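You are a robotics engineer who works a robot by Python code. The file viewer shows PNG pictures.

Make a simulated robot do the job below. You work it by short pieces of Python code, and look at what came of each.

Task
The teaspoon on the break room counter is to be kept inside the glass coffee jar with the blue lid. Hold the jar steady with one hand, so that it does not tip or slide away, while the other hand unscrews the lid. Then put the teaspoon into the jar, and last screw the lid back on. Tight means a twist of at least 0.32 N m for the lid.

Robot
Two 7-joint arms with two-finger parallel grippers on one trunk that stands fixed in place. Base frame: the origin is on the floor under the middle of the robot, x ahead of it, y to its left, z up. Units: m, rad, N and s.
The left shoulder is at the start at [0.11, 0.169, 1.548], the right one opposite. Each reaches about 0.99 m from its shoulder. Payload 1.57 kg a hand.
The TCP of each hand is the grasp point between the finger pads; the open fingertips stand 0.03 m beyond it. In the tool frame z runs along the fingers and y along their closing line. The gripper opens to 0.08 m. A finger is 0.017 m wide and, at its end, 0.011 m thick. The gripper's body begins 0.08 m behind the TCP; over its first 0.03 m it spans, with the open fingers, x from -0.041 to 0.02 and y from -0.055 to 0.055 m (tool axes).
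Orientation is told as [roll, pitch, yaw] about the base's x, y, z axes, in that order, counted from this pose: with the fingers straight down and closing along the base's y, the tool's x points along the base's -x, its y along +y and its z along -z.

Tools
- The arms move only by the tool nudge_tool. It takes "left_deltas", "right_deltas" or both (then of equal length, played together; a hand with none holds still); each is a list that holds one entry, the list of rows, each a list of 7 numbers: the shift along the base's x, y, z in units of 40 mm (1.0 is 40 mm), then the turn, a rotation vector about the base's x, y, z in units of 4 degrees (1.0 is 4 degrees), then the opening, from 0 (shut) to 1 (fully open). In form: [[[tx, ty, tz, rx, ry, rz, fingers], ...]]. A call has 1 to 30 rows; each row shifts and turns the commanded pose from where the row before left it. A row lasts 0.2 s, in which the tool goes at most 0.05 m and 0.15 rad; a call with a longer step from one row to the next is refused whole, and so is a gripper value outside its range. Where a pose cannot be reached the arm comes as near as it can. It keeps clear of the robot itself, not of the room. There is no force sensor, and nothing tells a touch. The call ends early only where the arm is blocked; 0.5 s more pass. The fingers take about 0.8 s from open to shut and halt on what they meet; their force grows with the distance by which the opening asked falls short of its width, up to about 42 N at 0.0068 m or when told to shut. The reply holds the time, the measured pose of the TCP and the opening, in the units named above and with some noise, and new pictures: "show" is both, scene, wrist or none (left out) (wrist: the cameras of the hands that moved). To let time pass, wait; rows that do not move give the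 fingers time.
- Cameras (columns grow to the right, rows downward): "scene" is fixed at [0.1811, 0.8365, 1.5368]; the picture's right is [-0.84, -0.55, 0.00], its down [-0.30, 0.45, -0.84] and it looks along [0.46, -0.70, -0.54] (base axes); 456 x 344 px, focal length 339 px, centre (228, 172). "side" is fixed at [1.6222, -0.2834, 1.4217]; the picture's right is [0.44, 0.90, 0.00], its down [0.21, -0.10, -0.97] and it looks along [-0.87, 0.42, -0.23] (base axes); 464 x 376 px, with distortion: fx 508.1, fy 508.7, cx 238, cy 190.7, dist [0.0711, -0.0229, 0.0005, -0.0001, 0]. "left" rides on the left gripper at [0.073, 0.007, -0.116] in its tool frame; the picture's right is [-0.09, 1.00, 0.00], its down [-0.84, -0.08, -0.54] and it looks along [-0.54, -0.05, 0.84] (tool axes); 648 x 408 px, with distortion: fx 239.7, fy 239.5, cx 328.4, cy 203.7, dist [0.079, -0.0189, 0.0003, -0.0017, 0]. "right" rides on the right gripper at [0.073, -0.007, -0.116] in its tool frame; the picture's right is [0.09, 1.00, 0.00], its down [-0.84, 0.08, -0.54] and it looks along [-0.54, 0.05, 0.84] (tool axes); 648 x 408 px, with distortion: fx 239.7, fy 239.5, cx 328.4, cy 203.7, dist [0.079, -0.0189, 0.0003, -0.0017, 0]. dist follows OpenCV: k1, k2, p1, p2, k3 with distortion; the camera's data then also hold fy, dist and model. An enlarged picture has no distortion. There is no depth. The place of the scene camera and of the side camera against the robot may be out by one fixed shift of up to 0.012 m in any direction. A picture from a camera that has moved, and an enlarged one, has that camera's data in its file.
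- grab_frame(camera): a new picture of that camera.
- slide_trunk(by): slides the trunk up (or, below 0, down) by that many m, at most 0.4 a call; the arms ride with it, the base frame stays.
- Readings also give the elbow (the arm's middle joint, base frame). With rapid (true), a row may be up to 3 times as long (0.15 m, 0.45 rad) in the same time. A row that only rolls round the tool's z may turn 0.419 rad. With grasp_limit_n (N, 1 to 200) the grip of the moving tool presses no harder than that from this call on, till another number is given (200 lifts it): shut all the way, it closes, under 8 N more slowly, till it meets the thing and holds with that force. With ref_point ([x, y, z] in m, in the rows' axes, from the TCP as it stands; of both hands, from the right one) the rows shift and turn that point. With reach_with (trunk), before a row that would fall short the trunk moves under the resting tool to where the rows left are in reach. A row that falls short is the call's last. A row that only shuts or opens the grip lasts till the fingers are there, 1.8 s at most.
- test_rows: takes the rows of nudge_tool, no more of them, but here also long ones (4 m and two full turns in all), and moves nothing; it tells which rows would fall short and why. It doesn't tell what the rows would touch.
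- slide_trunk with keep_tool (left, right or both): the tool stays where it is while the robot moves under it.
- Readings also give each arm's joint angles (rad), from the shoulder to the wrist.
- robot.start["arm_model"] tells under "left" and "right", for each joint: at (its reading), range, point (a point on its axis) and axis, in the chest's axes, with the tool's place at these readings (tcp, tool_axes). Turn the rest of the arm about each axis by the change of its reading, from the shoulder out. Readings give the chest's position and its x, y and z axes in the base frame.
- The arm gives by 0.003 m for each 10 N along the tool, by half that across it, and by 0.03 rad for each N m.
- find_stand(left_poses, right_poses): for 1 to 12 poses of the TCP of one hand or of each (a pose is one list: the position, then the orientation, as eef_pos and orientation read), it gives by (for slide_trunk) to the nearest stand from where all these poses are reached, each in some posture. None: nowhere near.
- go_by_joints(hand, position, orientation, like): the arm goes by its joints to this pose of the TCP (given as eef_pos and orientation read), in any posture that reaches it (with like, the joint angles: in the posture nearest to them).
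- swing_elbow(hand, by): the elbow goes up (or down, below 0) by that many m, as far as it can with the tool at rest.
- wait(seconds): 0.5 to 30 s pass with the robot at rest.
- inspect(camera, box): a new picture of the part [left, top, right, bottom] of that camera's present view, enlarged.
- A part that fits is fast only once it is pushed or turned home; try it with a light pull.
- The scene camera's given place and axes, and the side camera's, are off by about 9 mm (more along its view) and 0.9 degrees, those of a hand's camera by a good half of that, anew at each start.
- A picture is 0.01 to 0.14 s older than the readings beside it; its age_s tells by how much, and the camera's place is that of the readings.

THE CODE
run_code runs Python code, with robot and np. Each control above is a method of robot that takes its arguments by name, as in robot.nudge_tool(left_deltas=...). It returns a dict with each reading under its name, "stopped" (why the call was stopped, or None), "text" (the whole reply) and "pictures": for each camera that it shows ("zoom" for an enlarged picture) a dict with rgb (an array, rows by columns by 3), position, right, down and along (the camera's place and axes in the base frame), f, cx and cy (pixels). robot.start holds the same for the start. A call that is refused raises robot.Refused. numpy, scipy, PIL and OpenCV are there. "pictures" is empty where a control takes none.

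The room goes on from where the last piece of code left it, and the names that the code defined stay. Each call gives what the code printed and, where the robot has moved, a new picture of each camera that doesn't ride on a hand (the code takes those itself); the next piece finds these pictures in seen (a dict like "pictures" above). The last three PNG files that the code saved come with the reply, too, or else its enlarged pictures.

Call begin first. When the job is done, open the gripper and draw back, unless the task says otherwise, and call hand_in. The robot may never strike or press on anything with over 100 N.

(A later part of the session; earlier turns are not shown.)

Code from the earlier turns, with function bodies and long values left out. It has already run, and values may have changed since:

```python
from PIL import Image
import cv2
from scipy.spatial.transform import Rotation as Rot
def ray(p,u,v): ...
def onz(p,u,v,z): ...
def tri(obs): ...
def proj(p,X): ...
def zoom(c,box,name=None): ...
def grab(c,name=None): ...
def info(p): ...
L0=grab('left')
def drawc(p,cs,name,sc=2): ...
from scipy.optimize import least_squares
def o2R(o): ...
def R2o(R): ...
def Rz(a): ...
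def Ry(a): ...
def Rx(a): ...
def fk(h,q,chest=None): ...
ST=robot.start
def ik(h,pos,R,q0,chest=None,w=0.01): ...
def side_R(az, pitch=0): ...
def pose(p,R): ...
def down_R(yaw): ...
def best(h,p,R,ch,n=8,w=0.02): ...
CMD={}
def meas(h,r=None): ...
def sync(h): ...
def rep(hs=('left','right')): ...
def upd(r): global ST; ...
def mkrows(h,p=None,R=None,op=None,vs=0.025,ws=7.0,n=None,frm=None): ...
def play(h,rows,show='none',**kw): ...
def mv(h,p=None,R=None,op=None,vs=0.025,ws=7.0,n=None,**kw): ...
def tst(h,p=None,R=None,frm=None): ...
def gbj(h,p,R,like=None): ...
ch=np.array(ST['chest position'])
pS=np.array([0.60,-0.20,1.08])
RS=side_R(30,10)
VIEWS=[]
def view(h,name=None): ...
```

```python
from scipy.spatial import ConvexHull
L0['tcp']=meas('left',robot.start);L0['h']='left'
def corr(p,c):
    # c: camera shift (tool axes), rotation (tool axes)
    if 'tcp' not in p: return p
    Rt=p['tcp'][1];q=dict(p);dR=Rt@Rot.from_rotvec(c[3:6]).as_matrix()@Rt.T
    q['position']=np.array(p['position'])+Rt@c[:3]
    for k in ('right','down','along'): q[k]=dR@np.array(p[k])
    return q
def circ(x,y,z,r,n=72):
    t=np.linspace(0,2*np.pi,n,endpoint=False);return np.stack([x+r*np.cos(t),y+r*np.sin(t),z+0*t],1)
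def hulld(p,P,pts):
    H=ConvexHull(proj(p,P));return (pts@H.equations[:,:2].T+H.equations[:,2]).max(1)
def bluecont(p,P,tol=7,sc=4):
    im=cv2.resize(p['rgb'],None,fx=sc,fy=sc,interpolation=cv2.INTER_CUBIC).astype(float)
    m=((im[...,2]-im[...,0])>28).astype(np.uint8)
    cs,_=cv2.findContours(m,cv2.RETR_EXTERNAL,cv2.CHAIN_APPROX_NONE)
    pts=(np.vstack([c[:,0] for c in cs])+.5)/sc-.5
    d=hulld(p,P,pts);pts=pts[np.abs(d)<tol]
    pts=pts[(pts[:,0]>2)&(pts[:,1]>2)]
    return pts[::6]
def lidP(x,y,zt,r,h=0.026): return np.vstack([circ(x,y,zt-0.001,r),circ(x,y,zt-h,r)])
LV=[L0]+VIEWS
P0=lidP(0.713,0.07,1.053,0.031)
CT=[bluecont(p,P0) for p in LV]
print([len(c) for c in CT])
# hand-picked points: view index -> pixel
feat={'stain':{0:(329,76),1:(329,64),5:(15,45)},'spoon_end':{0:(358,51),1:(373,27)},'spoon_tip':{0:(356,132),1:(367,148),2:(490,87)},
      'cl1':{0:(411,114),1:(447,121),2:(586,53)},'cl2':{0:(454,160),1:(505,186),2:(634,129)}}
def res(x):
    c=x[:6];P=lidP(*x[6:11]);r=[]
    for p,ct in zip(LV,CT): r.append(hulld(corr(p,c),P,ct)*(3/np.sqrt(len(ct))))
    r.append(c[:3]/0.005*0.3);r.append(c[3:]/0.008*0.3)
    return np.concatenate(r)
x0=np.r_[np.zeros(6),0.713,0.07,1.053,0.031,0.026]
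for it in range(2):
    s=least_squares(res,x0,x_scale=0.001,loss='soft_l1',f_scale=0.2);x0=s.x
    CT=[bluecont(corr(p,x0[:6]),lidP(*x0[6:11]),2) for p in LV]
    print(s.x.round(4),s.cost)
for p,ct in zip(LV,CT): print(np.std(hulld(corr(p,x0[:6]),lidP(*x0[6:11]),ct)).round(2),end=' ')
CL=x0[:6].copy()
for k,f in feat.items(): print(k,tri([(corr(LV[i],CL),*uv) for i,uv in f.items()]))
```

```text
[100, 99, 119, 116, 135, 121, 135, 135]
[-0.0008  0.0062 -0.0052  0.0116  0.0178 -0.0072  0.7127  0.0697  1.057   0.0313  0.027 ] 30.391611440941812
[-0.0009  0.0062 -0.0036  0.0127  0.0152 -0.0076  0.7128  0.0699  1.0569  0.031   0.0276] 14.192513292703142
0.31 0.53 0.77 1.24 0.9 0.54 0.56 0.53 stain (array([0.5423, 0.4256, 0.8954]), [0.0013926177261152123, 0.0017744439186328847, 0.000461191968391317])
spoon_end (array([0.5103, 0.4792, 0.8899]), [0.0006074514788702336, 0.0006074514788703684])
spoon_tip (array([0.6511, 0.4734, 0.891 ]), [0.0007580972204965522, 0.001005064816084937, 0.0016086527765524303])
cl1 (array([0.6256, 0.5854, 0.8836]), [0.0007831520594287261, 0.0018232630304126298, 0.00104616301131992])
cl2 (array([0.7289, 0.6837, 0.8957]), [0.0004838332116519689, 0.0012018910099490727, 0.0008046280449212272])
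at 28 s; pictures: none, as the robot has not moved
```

```python
p=LV[3]
for c in (np.zeros(6),CL):
    q=corr(p,c);tp,tR=p['tcp']
    print(proj(q,[tp+tR@np.array(v) for v in [(0.0085,-0.04,0.03),(-0.0085,-0.04,0.03),(0.0085,0.04,0.03),(-0.0085,0.04,0.03),(0,0,0)]]).round(1).tolist())
def crop(p,box,name=None,sc=5):
    l,t,r,b=box;im=cv2.resize(p['rgb'][t:b,l:r],None,fx=sc,fy=sc,interpolation=cv2.INTER_CUBIC)
    if name: Image.fromarray(im).save(name)
    return im
crop(p,(220,150,440,230),'a.png',4)
def snap(p,P,w=3):
    # snap projected polyline points to the strongest edge along the normal
    g=cv2.GaussianBlur(p['rgb'].astype(np.float32),(0,0),0.7);uv=proj(p,P);t=np.gradient(uv,axis=0);t/=np.linalg.norm(t,axis=1)[:,None]+1e-9
    n=np.stack([-t[:,1],t[:,0]],1);s=np.arange(-w,w+.01,0.25);out=[]
    from scipy.ndimage import map_coordinates
    for a,b in zip(uv,n):
        if not(6<a[0]<g.shape[1]-6 and 6<a[1]<g.shape[0]-6): continue
        q=a+s[:,None]*b
        v=np.stack([map_coordinates(g[...,k],[q[:,1],q[:,0]],order=1) for k in range(3)],1)
        d=np.linalg.norm(v[4:]-v[:-4],axis=1);i=d.argmax()
        if d[i]>12 and 0<i<len(d)-1: out.append(q[i+2])
    return np.array(out).reshape(-1,2)
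ims=[]
for i in (1,3,4,5,6,7):
    q=corr(LV[i],CL);im=LV[i]['rgb'].copy()
    for P in [circ(0.843,0.012,0.99,0.04),circ(0.885,0.385,0.99,0.04),np.array([[0.5+t,0.205-t,0.895] for t in np.linspace(-0.2,0.5,70)])]:
        for a in proj(q,P): 
            if np.abs(a).max()<2000: cv2.circle(im,(int(round(a[0])),int(round(a[1]))),0,(0,255,0),-1)
    ims.append(im)
Image.fromarray(np.vstack([np.hstack(ims[i:i+2]) for i in (0,2,4)])).save('b.png')
```

```text
[[268.2, 170.6], [273.9, 192.8], [390.4, 160.2], [389.2, 183.5], [329.8, 200.9]]
[[262.5, 170.5], [268.1, 192.5], [382.1, 161.8], [381.2, 184.8], [320.9, 200.5]]
at 28 s; pictures: a.png, b.png
```

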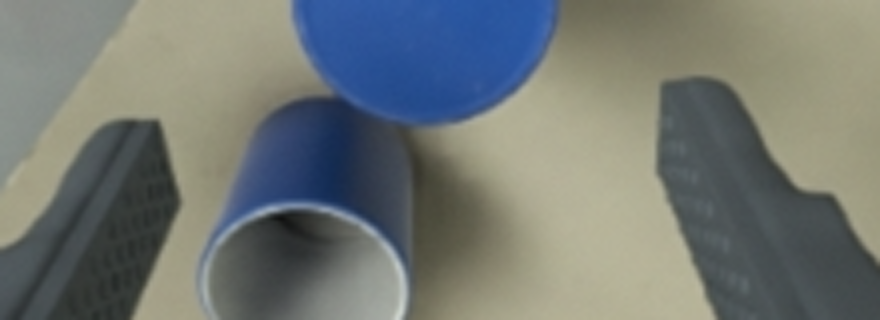

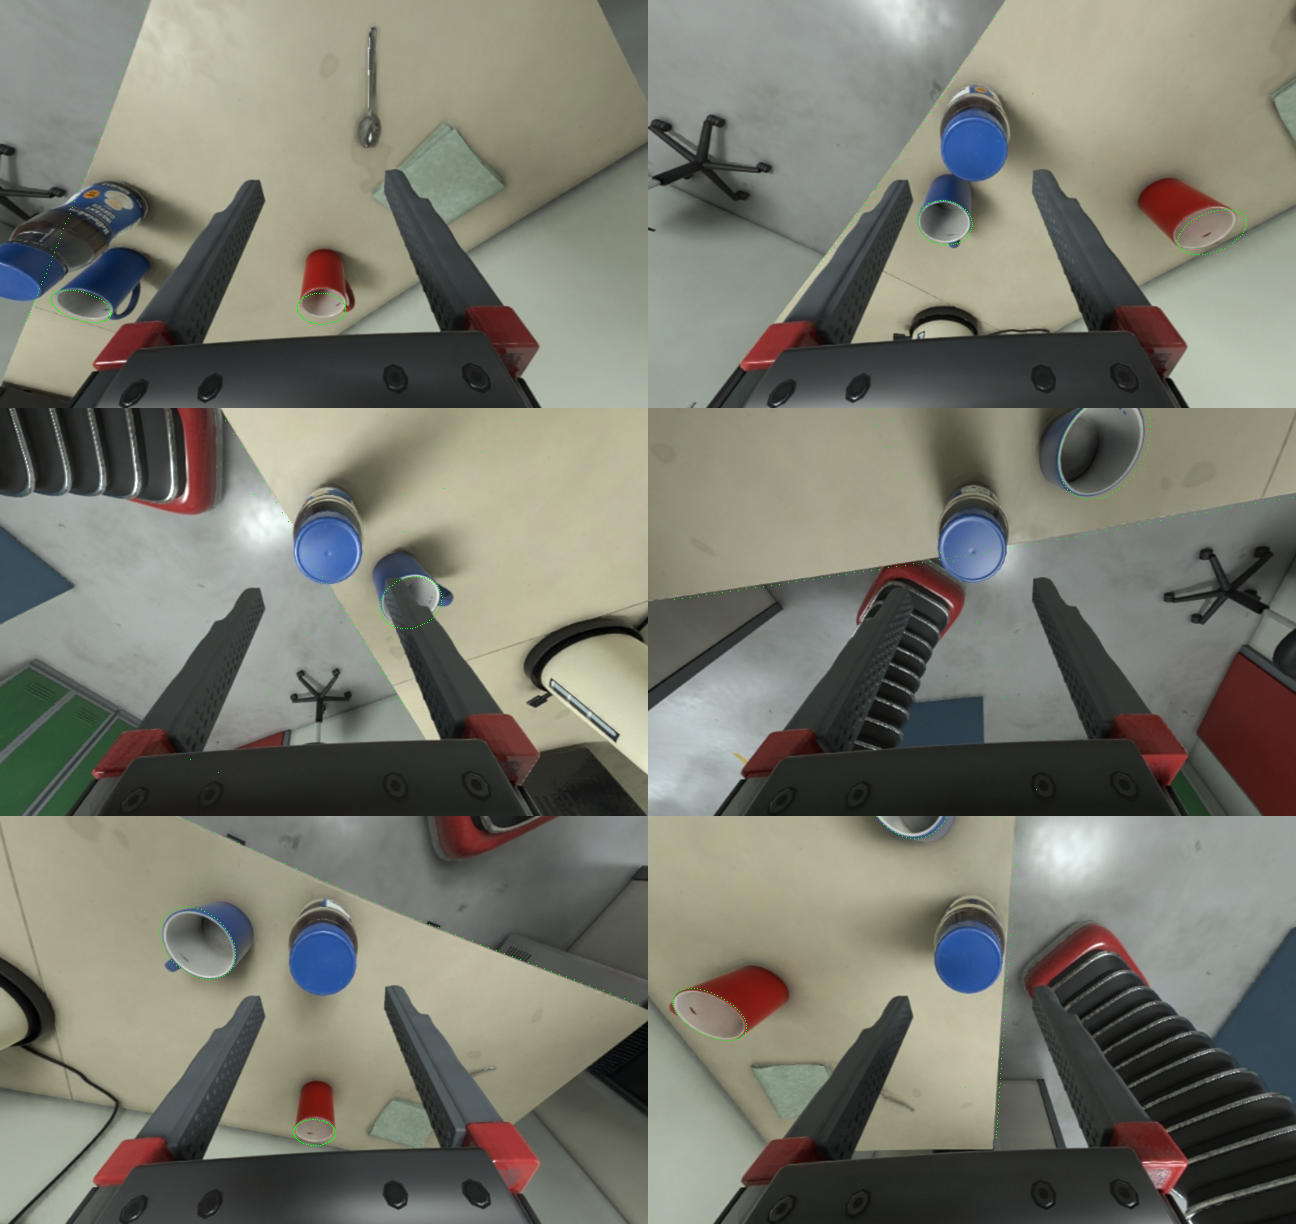

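```python
def blob(p,u,v,r=12):
    g=cv2.GaussianBlur(p['rgb'].astype(np.float32).mean(2),(0,0),1.0);u=int(u);v=int(v)
    l=max(u-r,0);t=max(v-r,0);a=g[t:v+r+1,l:u+r+1];Y,X=np.mgrid[:a.shape[0],:a.shape[1]]
    b=np.ones_like(a,bool);b[2:-2,2:-2]=False
    A=np.stack([X[b],Y[b],np.ones(b.sum())],1);k=np.linalg.lstsq(A,a[b],rcond=None)[0]
    d=k[0]*X+k[1]*Y+k[2]-a;w=np.clip(d-0.35*d.max(),0,None)
    return (l+(w*X).sum()/w.sum(),t+(w*Y).sum()/w.sum())
pf={'stain':{0:blob(LV[0],329,76),1:blob(LV[1],329,64,16),5:blob(LV[5],15,45,15),6:blob(LV[6],537,199,11)},
    'stain2':{2:blob(LV[2],149,255,11),5:blob(LV[5],551,66,22)},
    'cl1':{0:(411,114),1:(447,121),2:(586,53)},'cl2':{0:(454,160),1:(505,186),2:(634,129)},
    'cl3':{0:(361,168),1:(373,194),2:(479,145),3:(623,95),7:(180,249)},
    'spoon_end':{0:(358,51),1:(373,27),6:(495,252),7:(266,294)},
    'corner':{6:(648,191),7:(346,333)},
    'markR':{3:(557,235),6:(310,317),7:(45,195)},'markB':{3:(303,234),6:(184,140)}}
print(pf)
names=list(pf);X0=[tri([(corr(LV[i],CL),*uv) for i,uv in pf[k].items()])[0] for k in names]
tips=[((0.0085,-0.04,0.03),(259.1,179.8)),((-0.0085,-0.04,0.03),(264.9,199.9)),((0.0085,0.04,0.03),(384.9,170.6)),((-0.0085,0.04,0.03),(383.9,192.1))]
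def edgeP(a,b,z): return np.array([[0.5+t,a-b*t,z] for t in np.linspace(-0.2,0.45,80)])
def distpoly(uv,pts):
    from scipy.spatial import cKDTree
    i=cKDTree(uv[:-1]).query(pts)[1];t=uv[i+1]-uv[i];t/=np.linalg.norm(t,axis=1)[:,None]
    return (pts-uv[i])[:,0]*t[:,1]-(pts-uv[i])[:,1]*t[:,0]
eidx=[0,1,2,3,4,5,6,7]
xb=np.r_[CL,x0[6:11],0.205,1,0.895,np.concatenate(X0)]
def resb(x,wt=0.3):
    c=x[:6];P=lidP(*x[6:11]);r=[];Q=[corr(p,c) for p in LV]
    for q,ct in zip(Q,CT): r.append(hulld(q,P,ct)*(3/np.sqrt(len(ct))))
    for i,e in zip(eidx,EP):
        if len(e)>4: r.append(distpoly(proj(Q[i],edgeP(*x[11:14])),e)*2/np.sqrt(len(e)))
    for j,k in enumerate(names):
        X=x[14+3*j:17+3*j]
        for i,uv in pf[k].items(): r.append((proj(Q[i],X)[0]-uv)*0.7)
        if k in('stain','stain2','corner'): r.append([(X[2]-x[13])/0.0005])
    tp,tR=LV[3]['tcp']
    for v,uv in tips: r.append((proj(Q[3],tp+tR@np.array(v))[0]-uv)*wt)
    r.append(c[:3]/0.004*0.7);r.append(c[3:]/0.008*0.7)
    return np.concatenate(r)
for wt in (0.0,0.5):
  for it in range(2):
    EP=[snap(corr(LV[i],xb[:6]),edgeP(*xb[11:14]),6) for i in eidx]
    s=least_squares(resb,xb,x_scale=0.001,loss='cauchy',f_scale=0.7,args=(wt,),max_nfev=40);xb=s.x
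  print(wt,xb[:14].round(4),s.cost)
  for j,k in enumerate(names): print('  ',k,xb[14+3*j:17+3*j],[ (proj(corr(LV[i],xb[:6]),xb[14+3*j:17+3*j])[0]-uv).round(1).tolist() for i,uv in pf[k].items()])
  tp,tR=LV[3]['tcp'];print([(proj(corr(LV[3],xb[:6]),tp+tR@np.array(v))[0]-uv).round(1).tolist() for v,uv in tips])
```

```text
{'stain': {0: (np.float64(328.3858564707649), np.float64(75.3678717222765)), 1: (np.float64(328.02386284378275), np.float64(65.25106417835823)), 5: (np.float64(15.645028274568189), np.float64(44.618516397711296)), 6: (np.float64(536.6736880693616), np.float64(199.2539091268522))}, 'stain2': {2: (np.float64(147.7153356874613), np.float64(255.03178380981794)), 5: (np.float64(551.43202534535), np.float64(66.68231206390787))}, 'cl1': {0: (411, 114), 1: (447, 121), 2: (586, 53)}, 'cl2': {0: (454, 160), 1: (505, 186), 2: (634, 129)}, 'cl3': {0: (361, 168), 1: (373, 194), 2: (479, 145), 3: (623, 95), 7: (180, 249)}, 'spoon_end': {0: (358, 51), 1: (373, 27), 6: (495, 252), 7: (266, 294)}, 'corner': {6: (648, 191), 7: (346, 333)}, 'markR': {3: (557, 235), 6: (310, 317), 7: (45, 195)}, 'markB': {3: (303, 234), 6: (184, 140)}}
0.0 [ 0.0007  0.005  -0.0007  0.0063  0.01   -0.0078  0.7129  0.0699  1.0527  0.0312  0.0275  0.2081  1.0043  0.8859] 54.536633433207726
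   stain [0.5425 0.4264 0.8859] [[-0.0, -1.1], [1.1, 0.2], [0.9, -0.1], [-60.5, 39.5]]
   stain2 [ 0.9214 -0.1495  0.8859] [[0.7, -1.2], [0.3, 0.3]]
   cl1 [0.6263 0.5863 0.8841] [[-0.5, -0.3], [1.1, 1.8], [-0.2, -0.2]]
   cl2 [0.7291 0.6851 0.8966] [[-0.3, -0.2], [1.6, 0.7], [-0.3, -0.4]]
   cl3 [0.7348 0.4855 0.8803] [[-0.4, -1.3], [0.2, -0.2], [-0.8, -2.4], [0.5, 1.9], [-0.7, -3.8]]
   spoon_end [0.5111 0.4807 0.8852] [[-0.7, -0.4], [0.6, 1.0], [1.2, -0.1], [0.2, -0.3]]
   corner [0.3341 0.3822 0.9477] [[0.1, 9.5], [-0.0, -0.3]]
   markR [0.8969 0.3902 0.9814] [[0.3, 0.5], [-0.2, -1.0], [8.1, 0.0]]
   markB [0.8773 0.0153 0.9695] [[-0.1, -0.2], [-0.1, 0.1]]
[[3.0, -6.4], [3.0, -4.5], [-1.8, -6.2], [-1.7, -4.7]]
0.5 [ 0.0008  0.005   0.0064  0.0063  0.0099 -0.0078  0.7129  0.0699  1.0456  0.0312  0.0275  0.2081  1.004   0.8787] 55.791913483910776
   stain [0.5425 0.4264 0.8788] [[-0.0, -1.1], [1.0, 0.2], [0.8, -0.1], [-60.5, 39.5]]
   stain2 [ 0.9214 -0.1495  0.8788] [[0.7, -1.2], [0.3, 0.3]]
   cl1 [0.6263 0.5862 0.877 ] [[-0.6, -0.3], [1.0, 1.8], [-0.2, -0.2]]
   cl2 [0.729  0.6851 0.8895] [[-0.3, -0.2], [1.5, 0.7], [-0.3, -0.4]]
   cl3 [0.7348 0.4855 0.8731] [[-0.4, -1.3], [0.2, -0.2], [-0.8, -2.4], [0.5, 1.9], [-0.7, -3.9]]
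   spoon_end [0.5111 0.4807 0.8781] [[-0.7, -0.4], [0.6, 1.0], [1.1, -0.1], [0.2, -0.3]]
   corner [0.3341 0.3822 0.9407] [[0.1, 9.6], [-0.0, -0.3]]
   markR [0.8968 0.3902 0.9742] [[0.3, 0.4], [-0.2, -1.0], [8.1, 0.0]]
   markB [0.8772 0.0154 0.9624] [[-0.1, -0.2], [-0.1, 0.1]]
[[0.3, -1.6], [0.6, 0.8], [0.3, -1.6], [0.2, 0.5]]
at 28 s; pictures: none, as the robot has not moved
```

```python
CL=xb[:6].copy()
mv('left',None,down_R(0),ws=15)
mv('left',[0.62,0.36,1.13],down_R(0))
mv('left',[0.58,0.46,1.0],down_R(0));upd(robot.wait(seconds=0.5));rep(['left']);va=view('left','a.png')
mv('left',[0.56,0.46,1.0],Ry(-40)@down_R(0));upd(robot.wait(seconds=0.5));rep(['left']);vb=view('left','b.png')
mv('left',[0.56,0.40,1.0],Rx(40)@down_R(0));upd(robot.wait(seconds=0.5));rep(['left']);vc=view('left','c.png')
```

```text
left pos [0.5757 0.4575 1.0031] z [-0.     0.004 -1.   ] x [-1.    -0.003  0.   ] op 0.08 err mm [-4.3 -2.5  3.1] rot [0.004 0.    0.003] q [ 1.29  0.49 -0.49 -0.06 -0.08 -0.42 -0.29]
t 37.9 stopped None chest [0.0039, 0.0006, 1.4676]
left pos [0.5566 0.456  1.0037] z [ 0.644  0.002 -0.765] x [-0.765  0.004 -0.644] op 0.08 err mm [-3.4 -4.   3.7] rot [ 0.0038 -0.0019 -0.0018] q [ 1.25  0.06 -0.5   0.42 -0.34 -0.54 -1.24]
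t 41.7 stopped None chest [0.0033, -0.0003, 1.468]
left pos [0.5569 0.3977 1.0032] z [ 0.003  0.643 -0.766] x [-1.     0.004  0.   ] op 0.08 err mm [-3.1 -2.3  3.2] rot [-0.0001  0.     -0.004 ] q [ 0.42  0.16 -0.31  0.35 -1.24 -0.54 -0.44]
t 44.9 stopped None chest [0.0035, -0.0009, 1.4682]
at 45 s; pictures: scene, side, a.png, b.png, c.png
```

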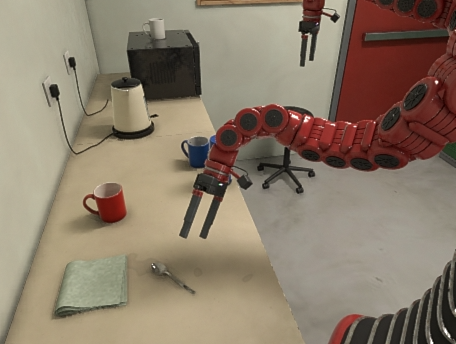

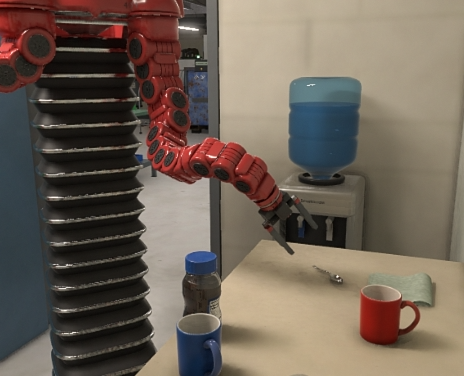

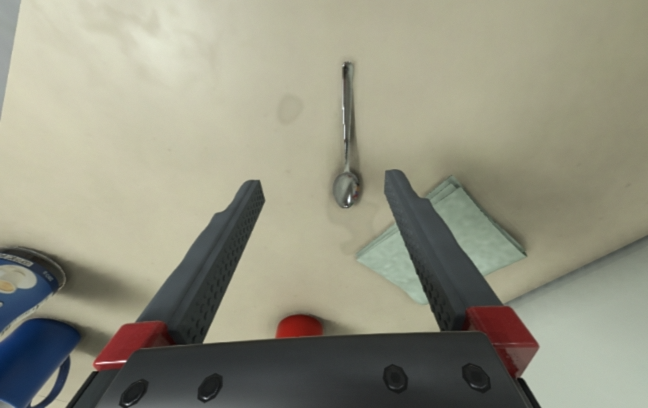

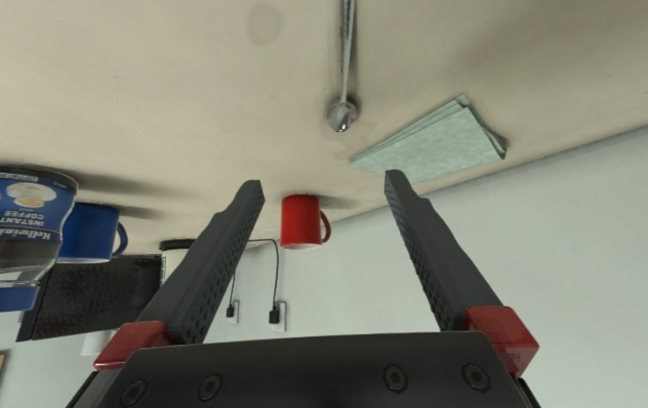

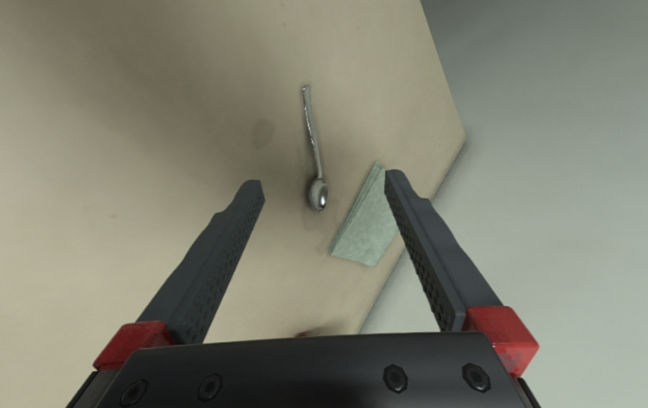

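```python
print(ST['left_elbow'])
mv('left',[0.58,0.44,1.08],down_R(0));rep(['left']);print(ST['left_elbow'])
LV=LV[:8]+[va,vb,vc]
del pf['corner'];del pf['stain'][6];del pf['markR'][7]
pf['stain'].update({8:blob(va,290,108,24),9:blob(vb,265,25,28),10:blob(vc,262,133,23)})
pf['spoon_end'].update({8:(347,62),10:(305,86)})
pf['spoon_tip']={0:(356,132),1:(367,148),2:(490,87),8:(345,208),9:(340,132),10:(319,210)}
pf['cl1'].update({8:(452,175),9:(464,94),10:(377,160)})
pf['cl3'].update({8:(356,259),9:(350,163),10:(329,254)})
del pf['cl2']
names=list(pf);X0=[tri([(corr(LV[i],CL),*uv) for i,uv in pf[k].items()])[0] for k in names]
xb=np.r_[xb[:14],np.concatenate(X0)]
for wt in (0.0,0.5):
  s=least_squares(resb,xb,x_scale=0.001,loss='cauchy',f_scale=0.7,args=(wt,),max_nfev=40);xb=s.x
  print(wt,xb[:14].round(4),s.cost)
  for j,k in enumerate(names): print('  ',k,xb[14+3*j:17+3*j],[ (proj(corr(LV[i],xb[:6]),xb[14+3*j:17+3*j])[0]-uv).round(1).tolist() for i,uv in pf[k].items()])
  tp,tR=LV[3]['tcp'];print([(proj(corr(LV[3],xb[:6]),tp+tR@np.array(v))[0]-uv).round(1).tolist() for v,uv in tips])
```

```text
[0.3795, 0.1516, 1.1679]
left pos [0.5769 0.4387 1.081 ] z [ 0.002 -0.001 -1.   ] x [-1.     0.002 -0.002] op 0.08 err mm [-3.1 -1.3  1. ] rot [-0.001 -0.002 -0.002] q [ 1.14  0.32 -0.48  0.23 -0.57 -0.68 -0.55]
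t 48.9 stopped None chest [0.006, 0.0001, 1.4777]
[0.4086, 0.3409, 1.3053]
0.0 [ 0.0009  0.0048  0.0014  0.0055  0.0097 -0.0081  0.7129  0.0699  1.0502  0.0313  0.0274  0.2078  1.0035  0.8828] 54.58841539371797
   stain [0.5424 0.4266 0.8802] [[-0.0, -1.2], [1.1, 0.1], [3.3, -0.2], [0.7, -2.4], [-2.2, 0.6], [0.1, -0.4]]
   stain2 [ 0.9202 -0.1468  0.8874] [[0.4, -0.4], [0.1, 0.1]]
   cl1 [0.6249 0.5886 0.8804] [[0.3, -1.3], [2.4, 0.4], [0.9, -1.7], [-0.3, -0.2], [-3.8, 0.0], [-1.9, 1.4]]
   cl3 [0.7329 0.484  0.889 ] [[-0.6, -0.1], [0.1, 2.1], [1.9, -1.3], [7.7, 1.9], [-2.5, -0.1], [-0.1, -0.6], [-2.0, 1.7], [1.3, -0.1]]
   spoon_end [0.5117 0.4812 0.8823] [[-0.6, 0.0], [0.8, 1.9], [0.4, -0.1], [-0.1, -0.6], [-0.2, -0.8], [0.4, 0.3]]
   markR [0.8948 0.3882 0.9809] [[0.0, 0.2], [0.2, -1.0]]
   markB [0.8791 0.0152 0.9644] [[0.1, -0.4], [-0.2, 0.0]]
   spoon_tip [0.6514 0.4738 0.8902] [[-0.8, 0.5], [0.2, 1.4], [-0.1, -0.8], [0.4, -0.5], [-0.6, -0.2], [0.6, 1.1]]
[[2.4, -4.8], [2.4, -2.8], [-1.1, -4.7], [-1.1, -3.0]]
0.5 [ 0.0009  0.0048  0.0014  0.0055  0.0097 -0.0081  0.7129  0.0699  1.0502  0.0313  0.0274  0.2078  1.0035  0.8828] 57.52666012854322
   stain [0.5424 0.4266 0.8802] [[-0.0, -1.2], [1.1, 0.1], [3.3, -0.2], [0.7, -2.4], [-2.2, 0.6], [0.1, -0.4]]
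   stain2 [ 0.9202 -0.1468  0.8874] [[0.4, -0.4], [0.1, 0.1]]
   cl1 [0.6249 0.5886 0.8804] [[0.3, -1.3], [2.4, 0.4], [0.9, -1.7], [-0.3, -0.2], [-3.8, 0.0], [-1.9, 1.4]]
   cl3 [0.7329 0.484  0.889 ] [[-0.6, -0.1], [0.1, 2.1], [1.9, -1.3], [7.7, 1.9], [-2.5, -0.1], [-0.1, -0.6], [-2.0, 1.7], [1.3, -0.1]]
   spoon_end [0.5117 0.4812 0.8823] [[-0.6, 0.0], [0.8, 1.9], [0.4, -0.1], [-0.1, -0.6], [-0.2, -0.8], [0.4, 0.3]]
   markR [0.8948 0.3882 0.9809] [[0.0, 0.2], [0.2, -1.0]]
   markB [0.8791 0.0152 0.9644] [[0.1, -0.4], [-0.2, 0.0]]
   spoon_tip [0.6514 0.4738 0.8902] [[-0.8, 0.5], [0.2, 1.4], [-0.1, -0.8], [0.4, -0.5], [-0.6, -0.2], [0.6, 1.1]]
[[2.4, -4.8], [2.4, -2.8], [-1.1, -4.7], [-1.1, -3.0]]
at 49 s; pictures: scene, side
```

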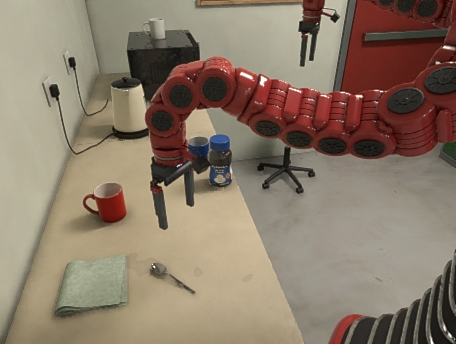

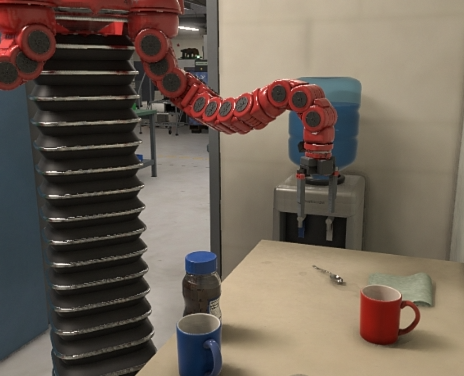

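```python
CL=xb[:6].copy()
r=gbj('right',[0.58,-0.20,1.10],side_R(30,10),like=[0.4,0.05,-0.25,0.35,1.3,-0.35,1.25]);print(r['text'])
sync('left');rep()
```

```text
time: 53.4
left_eef_pos: [0.5782, 0.4408, 1.0827]
left_orientation: [-0.001, -0.002, -0.002]
left_opening: 0.08
left_joint angles: [1.136, 0.316, -0.482, 0.227, -0.559, -0.672, -0.541]
left_elbow: [0.4082, 0.3395, 1.3062]
right_eef_pos: [0.5794, -0.2, 1.1]
right_orientation: [-0.015, 1.393, -2.631]
right_opening: 0.08
right_joint angles: [0.894, -0.052, -0.304, 0.496, 0.801, -0.56, 1.738]
right_elbow: [0.2384, -0.1747, 1.1169]
trunk travel left (down, up): [-0.882, 0.008]
chest position: [0.0028, 0.0003, 1.4833]
chest axes: [[1.0, 0.0, -0.0023], [0.0, 1.0, -0.0006], [0.0023, 0.0006, 1.0]]
left pos [0.5782 0.4408 1.0827] z [ 0.002 -0.001 -1.   ] x [-1.     0.002 -0.002] op 0.08 err mm [0. 0. 0.] rot [0. 0. 0.] q [ 1.14  0.32 -0.48  0.23 -0.56 -0.67 -0.54]
right pos [ 0.5794 -0.2     1.1   ] z [ 0.851  0.494 -0.177] x [0.154 0.086 0.984] op 0.08 err mm [-0.6  0.   0. ] rot [0.0007 0.0041 0.0018] q [ 0.89 -0.05 -0.3   0.5   0.8  -0.56  1.74]
t 53.4 stopped None chest [0.0028, 0.0003, 1.4833]
at 53 s; pictures: scene, side
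```

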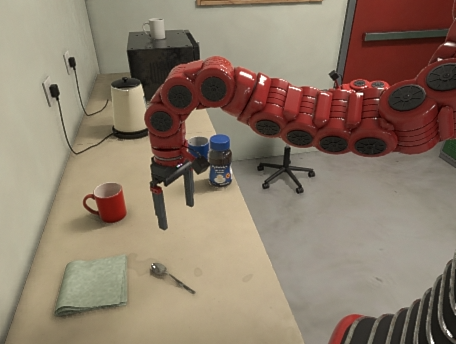

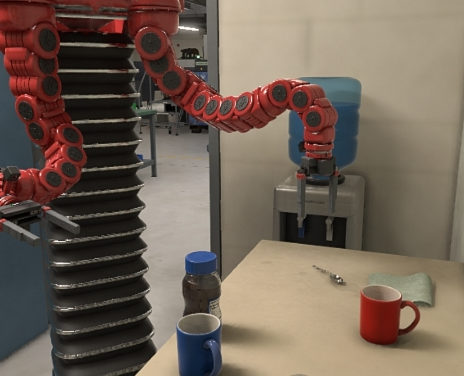

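```python
r=upd(robot.slide_trunk(by=-0.125,keep_tool='left'));print(r['text'])
sync('left');sync('right');rep()
J=np.array([0.7129,0.0699]);AZ=30;dA=Rz(AZ)@[1,0,0];nA=Rz(AZ)@[0,1,0]
ZW=0.936
tst('right',np.r_[J,ZW]-0.14*dA,side_R(AZ))
```

```text
time: 56.0
left_eef_pos: [0.5782, 0.4404, 1.0839]
left_orientation: [-0.001, -0.002, -0.002]
left_opening: 0.08
left_joint angles: [1.415, 0.489, -0.606, 0.134, -0.108, -0.689, -0.258]
left_elbow: [0.3891, 0.392, 1.301]
right_eef_pos: [0.579, -0.1989, 0.977]
right_orientation: [-0.013, 1.392, -2.632]
right_opening: 0.08
right_joint angles: [0.89, -0.052, -0.3, 0.497, 0.808, -0.56, 1.745]
right_elbow: [0.2391, -0.1709, 0.9945]
trunk travel left (down, up): [-0.757, 0.133]
chest position: [0.0036, 0.0015, 1.3569]
chest axes: [[1.0, 0.0, -0.0023], [0.0, 1.0, -0.0008], [0.0023, 0.0008, 1.0]]
left pos [0.5782 0.4404 1.0839] z [ 0.002 -0.001 -1.   ] x [-1.     0.002 -0.002] op 0.08 err mm [0. 0. 0.] rot [0. 0. 0.] q [ 1.42  0.49 -0.61  0.13 -0.11 -0.69 -0.26]
right pos [ 0.579  -0.1989  0.977 ] z [ 0.853  0.491 -0.178] x [0.155 0.087 0.984] op 0.08 err mm [0. 0. 0.] rot [0. 0. 0.] q [ 0.89 -0.05 -0.3   0.5   0.81 -0.56  1.74]
t 56.0 stopped None chest [0.0036, 0.0015, 1.3569]
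every row is in reach
at 56 s; pictures: scene, side
```

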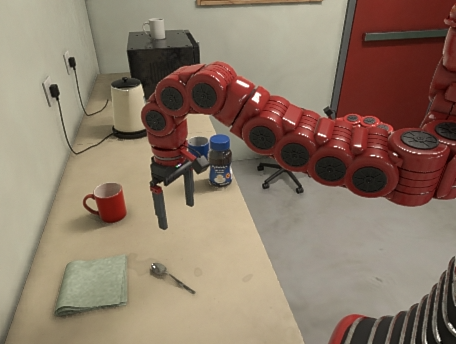

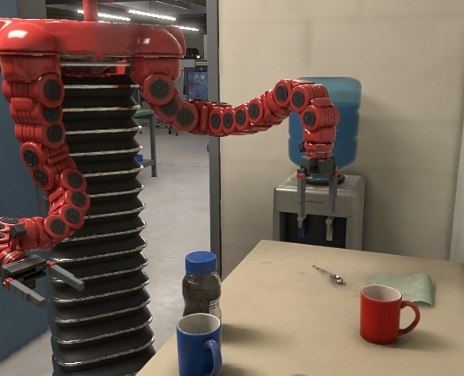

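```python
def go(h,p=None,R=None,op=None,vs=0.025,ws=7.0,fix=2,tol=0.0008,**kw):
    # free-air move, with the measured pose as the base, and small corrections at the end
    p=CMD[h][0].copy() if p is None else np.array(p,float);R=CMD[h][1].copy() if R is None else R
    sync(h);r=mv(h,p,R,op,vs,ws,**kw)
    for k in range(fix):
        if r['stopped']: break
        pm,Rm=meas(h)
        if np.linalg.norm(pm-p)<tol and np.linalg.norm(Rot.from_matrix(Rm@R.T).as_rotvec())<0.005: break
        if np.linalg.norm(pm-p)>0.012: print('large error',pm-p);break
        sync(h);r=mv(h,p,R,op,n=2,**kw)
    return r
go('right',np.r_[J,ZW]-0.14*dA,side_R(AZ));rep(['right']);print(ST['right_elbow'])
r1=view('right','a.png')
```

```text
right pos [ 0.5923 -0.0005  0.9359] z [0.864 0.503 0.004] x [-0.005  0.     1.   ] op 0.08 err mm [ 0.6 -0.4 -0.1] rot [-0.0004 -0.0048  0.004 ] q [ 0.56 -0.11 -0.42  0.4   0.91 -0.38  1.21]
t 60.7 stopped None chest [0.0026, 0.0023, 1.3568]
[0.2064, -0.0483, 0.997]
at 61 s; pictures: scene, side, a.png
```

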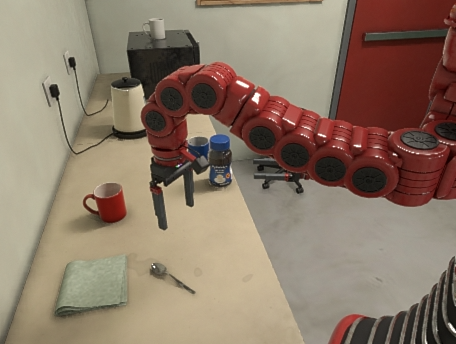

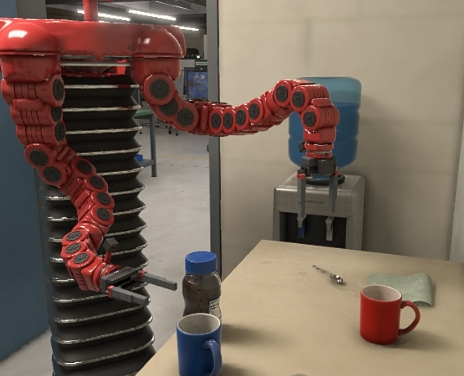

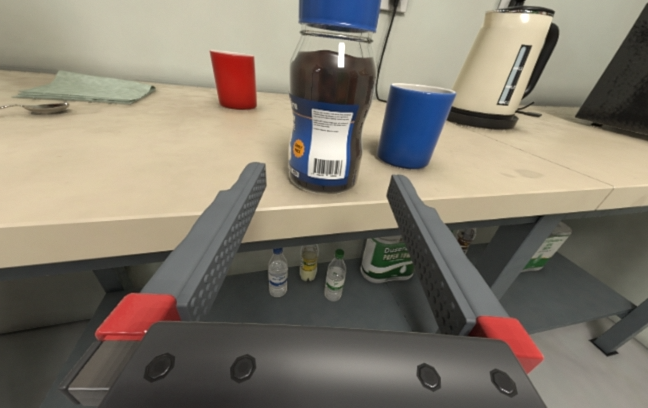

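```python
za=zoom('right',[230,0,430,210],'a.png');za['tcp']=r1['tcp'];print(info(za))
crop(r1,(220,140,440,220),'b.png',4)
crop(r1,(270,0,400,200),'c.png',5);
```

```text
{'position': array([ 0.488 , -0.0533,  1.0081]), 'right': array([ 0.5005, -0.8603,  0.0965]), 'down': array([-0.4241, -0.3408, -0.839 ]), 'along': array([ 0.7548,  0.379 , -0.5355]), 'f': 487.9, 'cx': 320.4, 'cy': 397.6, 'age_s': 0.038, 'rgb': (411, 648, 3), 'tcp': (array([ 0.5923, -0.0005,  0.9359]), array([[-0.0048,  0.5034,  0.864 ],
       [ 0.0004, -0.864 ,  0.5035],
       [ 1.    ,  0.0027,  0.0039]]))}
at 61 s; pictures: a.png, b.png, c.png
```

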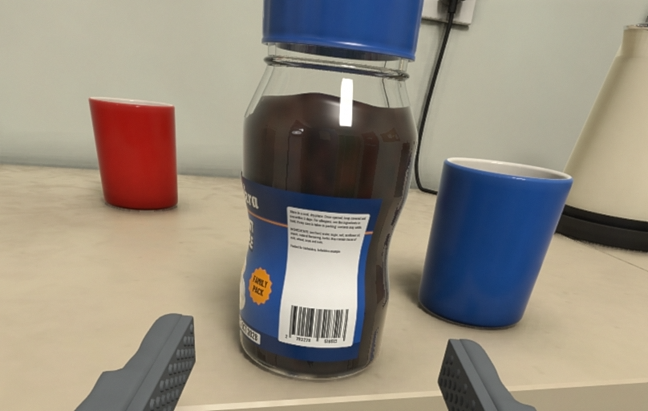

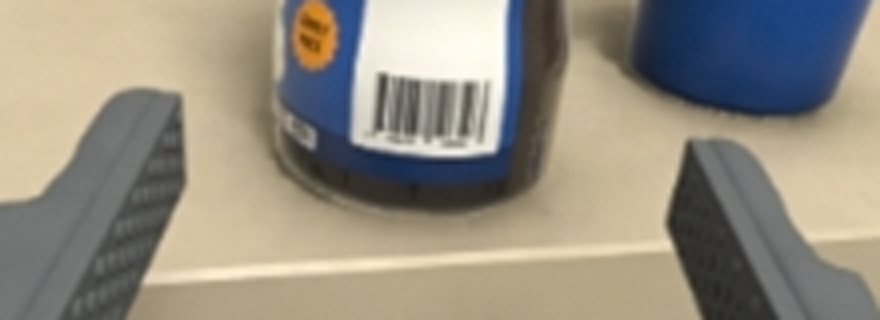

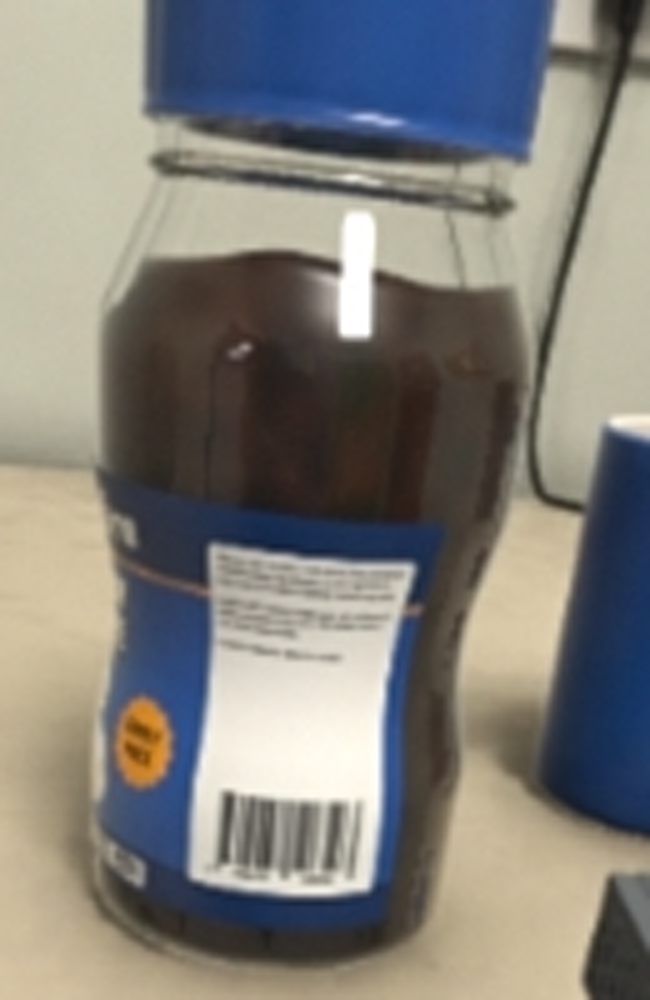

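```python
tipsR=[((0.0085,-0.04,0.03),(220+180/4-.4,140+94/4-.4)),((-0.0085,-0.04,0.03),(220+186/4-.4,140+180/4-.4)),((0.0085,0.04,0.03),(220+690/4-.4,140+140/4-.4)),((-0.0085,0.04,0.03),(220+667/4-.4,140+222/4-.4))]
tp,tR=r1['tcp']
print([(proj(r1,tp+tR@np.array(v))[0]-uv).round(1).tolist() for v,uv in tipsR])
def rz(p,u,v,J=J):
    o,d=ray(p,u,v);t=-((o[:2]-J)@d[:2])/(d[:2]@d[:2]);X=o+t*d
    return round(float((X[:2]-J)@np.array([-d[1],d[0]])/np.linalg.norm(d[:2])),4),round(float(X[2]),4)
Ls=[(146,20),(143,112),(152,160),(130,230),(103,305),(98,400),(97,480),(103,560),(102,640),(94,730),(88,820),(90,890)]
Rs=[(551,20),(530,158),(514,205),(520,270),(532,350),(524,450),(500,530),(473,620),(464,700),(464,770),(452,850),(432,930)]
for a,b in zip(Ls,Rs):
    print(rz(r1,270+a[0]/5-.4,a[1]/5-.4),rz(r1,270+b[0]/5-.4,b[1]/5-.4))
print('base front',onz(r1,270+260/5,968/5,0.88)[:2]-J)
```

```text
[[3.0, -3.0], [2.7, -1.2], [-2.9, -3.8], [-2.8, -2.2]]
(0.0326, 1.0329) (-0.0318, 1.0389)
(0.0329, 1.0217) (-0.0321, 1.0219)
(0.0313, 1.0157) (-0.0307, 1.0156)
(0.0348, 1.0058) (-0.0336, 1.0068)
(0.0394, 0.9946) (-0.0381, 0.9954)
(0.0403, 0.98) (-0.04, 0.9798)
(0.0405, 0.9667) (-0.0383, 0.9657)
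(0.0394, 0.9524) (-0.0362, 0.9485)
(0.0395, 0.9369) (-0.0372, 0.9324)
(0.0411, 0.918) (-0.0399, 0.9176)
(0.0424, 0.8974) (-0.0405, 0.8988)
(0.0419, 0.88) (-0.0393, 0.878)
base front [-0.0314 -0.0171]
at 61 s; pictures: none, as the robot has not moved
```

```python
ZW=0.940
go('right',np.r_[J,ZW]-0.065*dA,side_R(AZ),vs=0.015);rep(['right'])
r2=view('right','a.png')
zb=zoom('right',[220,0,440,230],'b.png')
zc_=zoom('side',[140,240,250,340],'c.png')
```

```text
right pos [0.6569 0.0371 0.9384] z [ 0.865  0.503 -0.002] x [-0.001  0.006  1.   ] op 0.08 err mm [ 0.3 -0.3 -1.6] rot [-0.0057 -0.0009  0.003 ] q [ 0.58 -0.04 -0.44  0.3   0.93 -0.29  1.12]
t 63.8 stopped None chest [0.003, 0.0022, 1.3568]
at 64 s; pictures: scene, side, a.png, b.png, c.png
```

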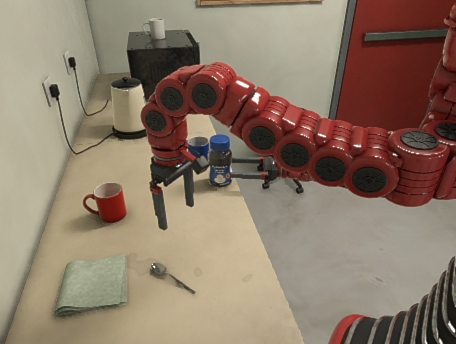

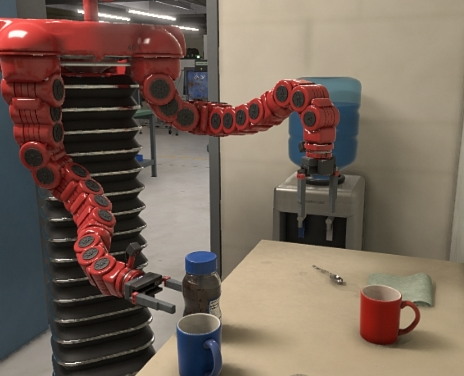

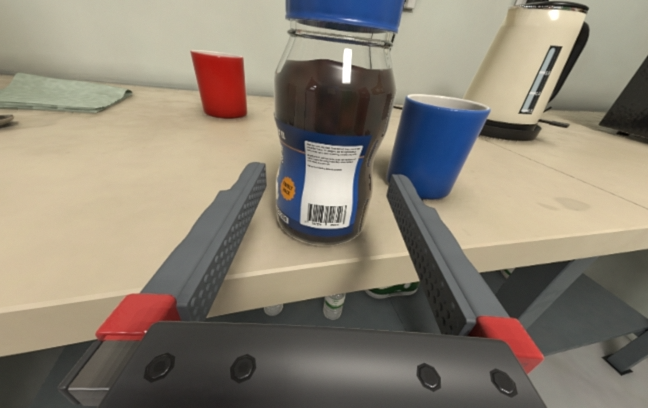

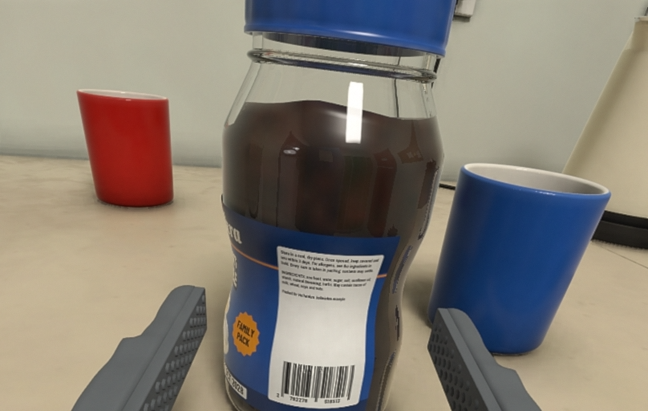

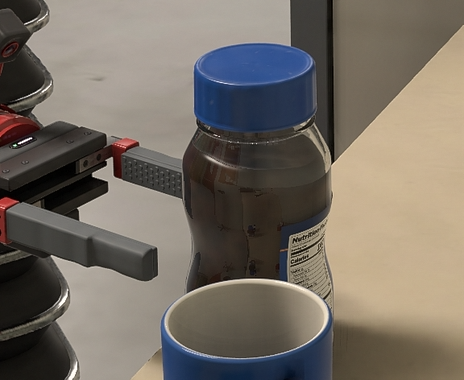

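```python
go('right',np.r_[J,ZW]-0.03*dA,side_R(AZ),vs=0.007);rep(['right'])
r3=view('right');zb=zoom('right',[220,0,440,280],'a.png')
```

```text
right pos [0.686  0.0564 0.9393] z [0.865 0.502 0.001] x [-0.001  0.     1.   ] op 0.08 err mm [-0.9  1.5 -0.7] rot [-0.0003 -0.0008  0.002 ] q [ 0.63  0.   -0.45  0.24  1.03 -0.24  1.  ]
t 67.0 stopped None chest [0.0031, 0.0022, 1.3568]
at 67 s; pictures: scene, side, a.png
```

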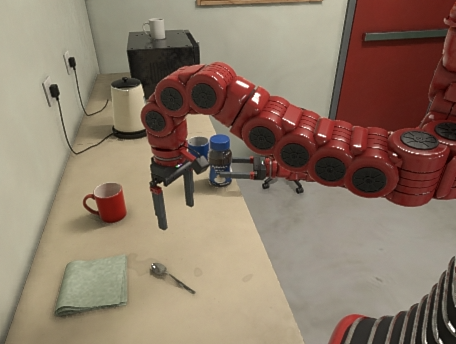

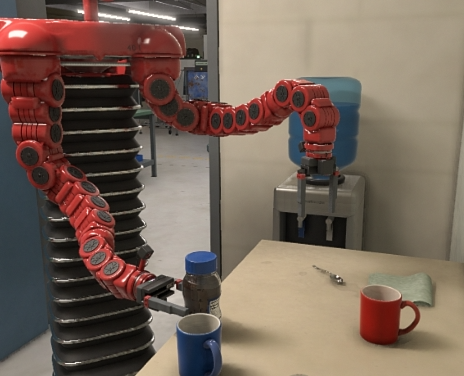

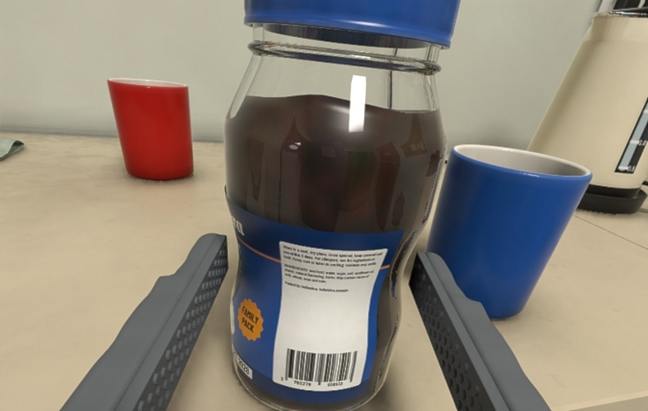

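```python
go('right',np.r_[J,ZW],side_R(AZ),vs=0.007);rep(['right'])
zb=zoom('right',[200,0,460,300],'a.png')
def grip(h,op,n=1,**kw): return play(h,[[0,0,0,0,0,0,float(op)]]*n,**kw)
grip('right',0.0,grasp_limit_n=10);rep(['right'])
grip('right',0.0,n=3,grasp_limit_n=200);rep(['right'])
r4=view('right','b.png')
```

```text
right pos [0.7119 0.0707 0.9404] z [ 0.865  0.502 -0.002] x [ 0.003 -0.002  1.   ] op 0.08 err mm [-1.   0.8  0.4] rot [0.0019 0.0033 0.0018] q [ 0.71  0.05 -0.46  0.16  1.21 -0.2   0.8 ]
t 70.4 stopped None chest [0.004, 0.001, 1.3581]
right pos [0.7119 0.071  0.9405] z [ 0.866  0.501 -0.005] x [0.003 0.006 1.   ] op 0.0746 err mm [-1.   1.1  0.5] rot [-0.0063  0.0026  0.001 ] q [ 0.7   0.05 -0.46  0.16  1.2  -0.2   0.8 ]
t 71.4 stopped None chest [0.0038, 0.0008, 1.3581]
right pos [0.7119 0.0711 0.9405] z [ 0.865  0.503 -0.006] x [0.003 0.006 1.   ] op 0.0742 err mm [-1.   1.2  0.5] rot [-0.006   0.0031  0.003 ] q [ 0.7   0.05 -0.46  0.16  1.2  -0.2   0.81]
t 72.1 stopped None chest [0.0043, 0.0009, 1.358]
at 72 s; pictures: scene, side, a.png, b.png
```

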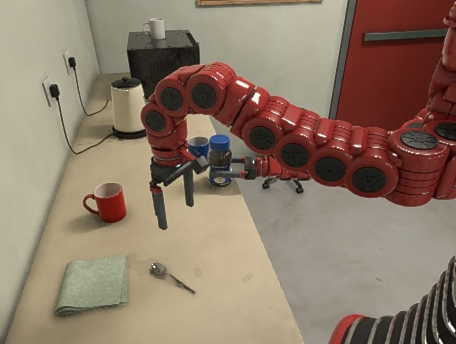

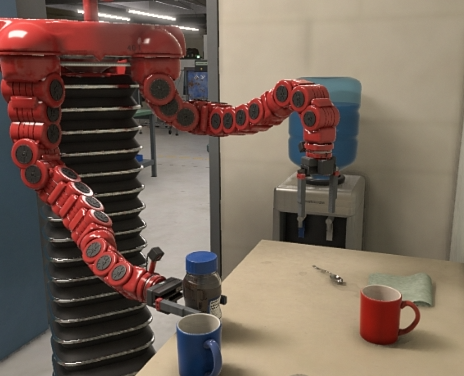

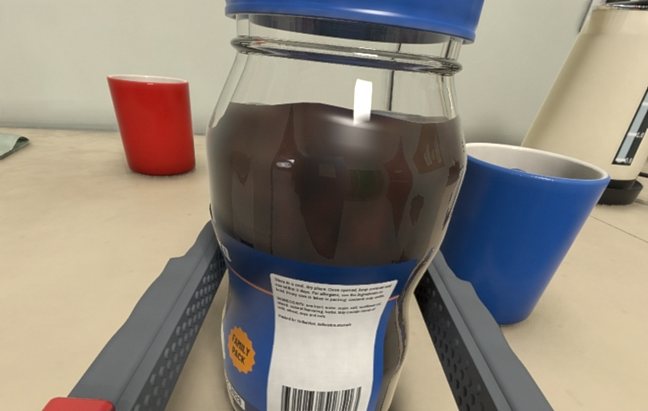

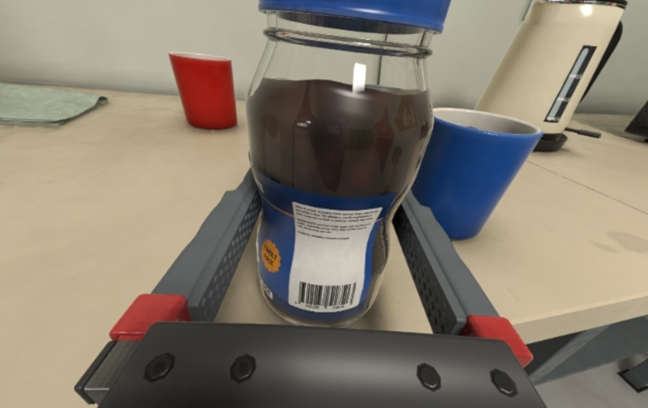

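```python
sync('left');sync('right');HOLD=meas('right')
tst('left',[0.66,0.22,1.115],down_R(0))
go('left',[0.66,0.24,1.115],down_R(0),fix=0);rep();print(ST['left_elbow'])
tst('left',np.r_[J,1.115],down_R(0))
```

```text
every row is in reach
left pos [0.6589 0.2394 1.1164] z [ 0.002 -0.001 -1.   ] x [-1.     0.002 -0.002] op 0.08 err mm [-1.1 -0.6  1.4] rot [-0.001 -0.002 -0.002] q [ 0.97  0.57 -0.55  0.09  0.13 -0.65  0.18]
right pos [0.7119 0.0708 0.9405] z [ 0.865  0.502 -0.007] x [0.004 0.007 1.   ] op 0.0742 err mm [ 0.  -0.3  0. ] rot [-0.0008  0.0006 -0.001 ] q [ 0.72  0.06 -0.45  0.14  1.29 -0.2   0.72]
t 75.6 stopped None chest [0.0037, 0.0009, 1.3669]
[0.4634, 0.273, 1.3485]
every row is in reach
at 76 s; pictures: scene, side
```

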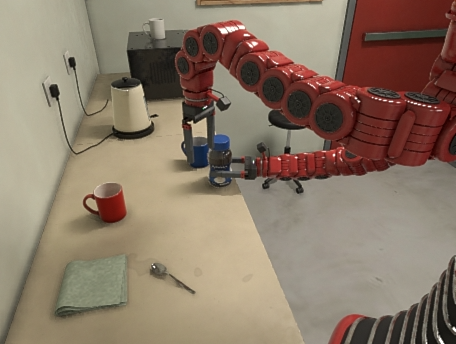

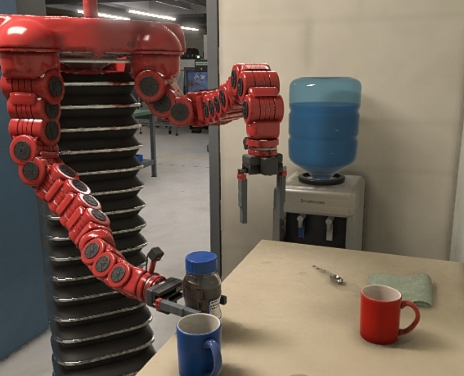

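```python
go('left',np.r_[J,1.11],down_R(0));rep(['left']);v1=view('left')
go('left',None,down_R(-80),ws=15);v2=view('left')
go('left',None,down_R(-160),ws=15);rep();v3=view('left','a.png')
LIDZ,LIDR,LIDH=1.0502,0.0313,0.0274
def fitlid(vs,x0,free=(0,1),h=LIDH):
    x=np.array(x0,float);Q=[corr(p,CL) for p in vs]
    for tol in (8,2.5):
        C=[bluecont(q,lidP(*x,h),tol) for q in Q]
        def f(y):
            z=x.copy();z[list(free)]=y
            return np.concatenate([hulld(q,lidP(*z,h),c) for q,c in zip(Q,C)])
        s=least_squares(f,x[list(free)],x_scale=0.001,loss='soft_l1',f_scale=0.5);x[list(free)]=s.x
    return x.round(4),round(float(np.std(s.fun)),2)
for v in (v1,v2,v3): print(fitlid([v],[*J,LIDZ,LIDR]))
print(fitlid([v1,v2,v3],[*J,LIDZ,LIDR],(0,1,2,3)))
```

```text
left pos [0.7129 0.0705 1.1103] z [-0.004  0.    -1.   ] x [-1.     0.003  0.004] op 0.08 err mm [-0.   0.6  0.3] rot [ 0.     0.004 -0.003] q [ 0.18  0.6  -0.23  0.    0.1  -0.6   0.29]
t 80.6 stopped None chest [0.003, -0.0001, 1.3654]
left pos [0.7149 0.0697 1.1108] z [-0.008 -0.002 -1.   ] x [ 0.939  0.343 -0.008] op 0.08 err mm [ 2.  -0.2  0.8] rot [-0.0018  0.0079  0.0015] q [ 0.11  0.6  -0.18  0.01  0.08 -0.6  -2.52]
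right pos [0.7119 0.0704 0.9406] z [ 0.867  0.499 -0.005] x [0.003 0.005 1.   ] op 0.0742 err mm [ 0.  -0.7  0.1] rot [ 0.0009 -0.0005 -0.004 ] q [ 0.72  0.06 -0.45  0.14  1.29 -0.2   0.72]
t 87.8 stopped None chest [0.0031, -0.0004, 1.3654]
(array([0.7134, 0.0702, 1.0502, 0.0313]), 0.64)
(array([0.7144, 0.0701, 1.0502, 0.0313]), 0.71)
(array([0.7121, 0.0701, 1.0502, 0.0313]), 0.74)
(array([0.7133, 0.0703, 1.0515, 0.0311]), 0.92)
at 88 s; pictures: scene, side, a.png
```

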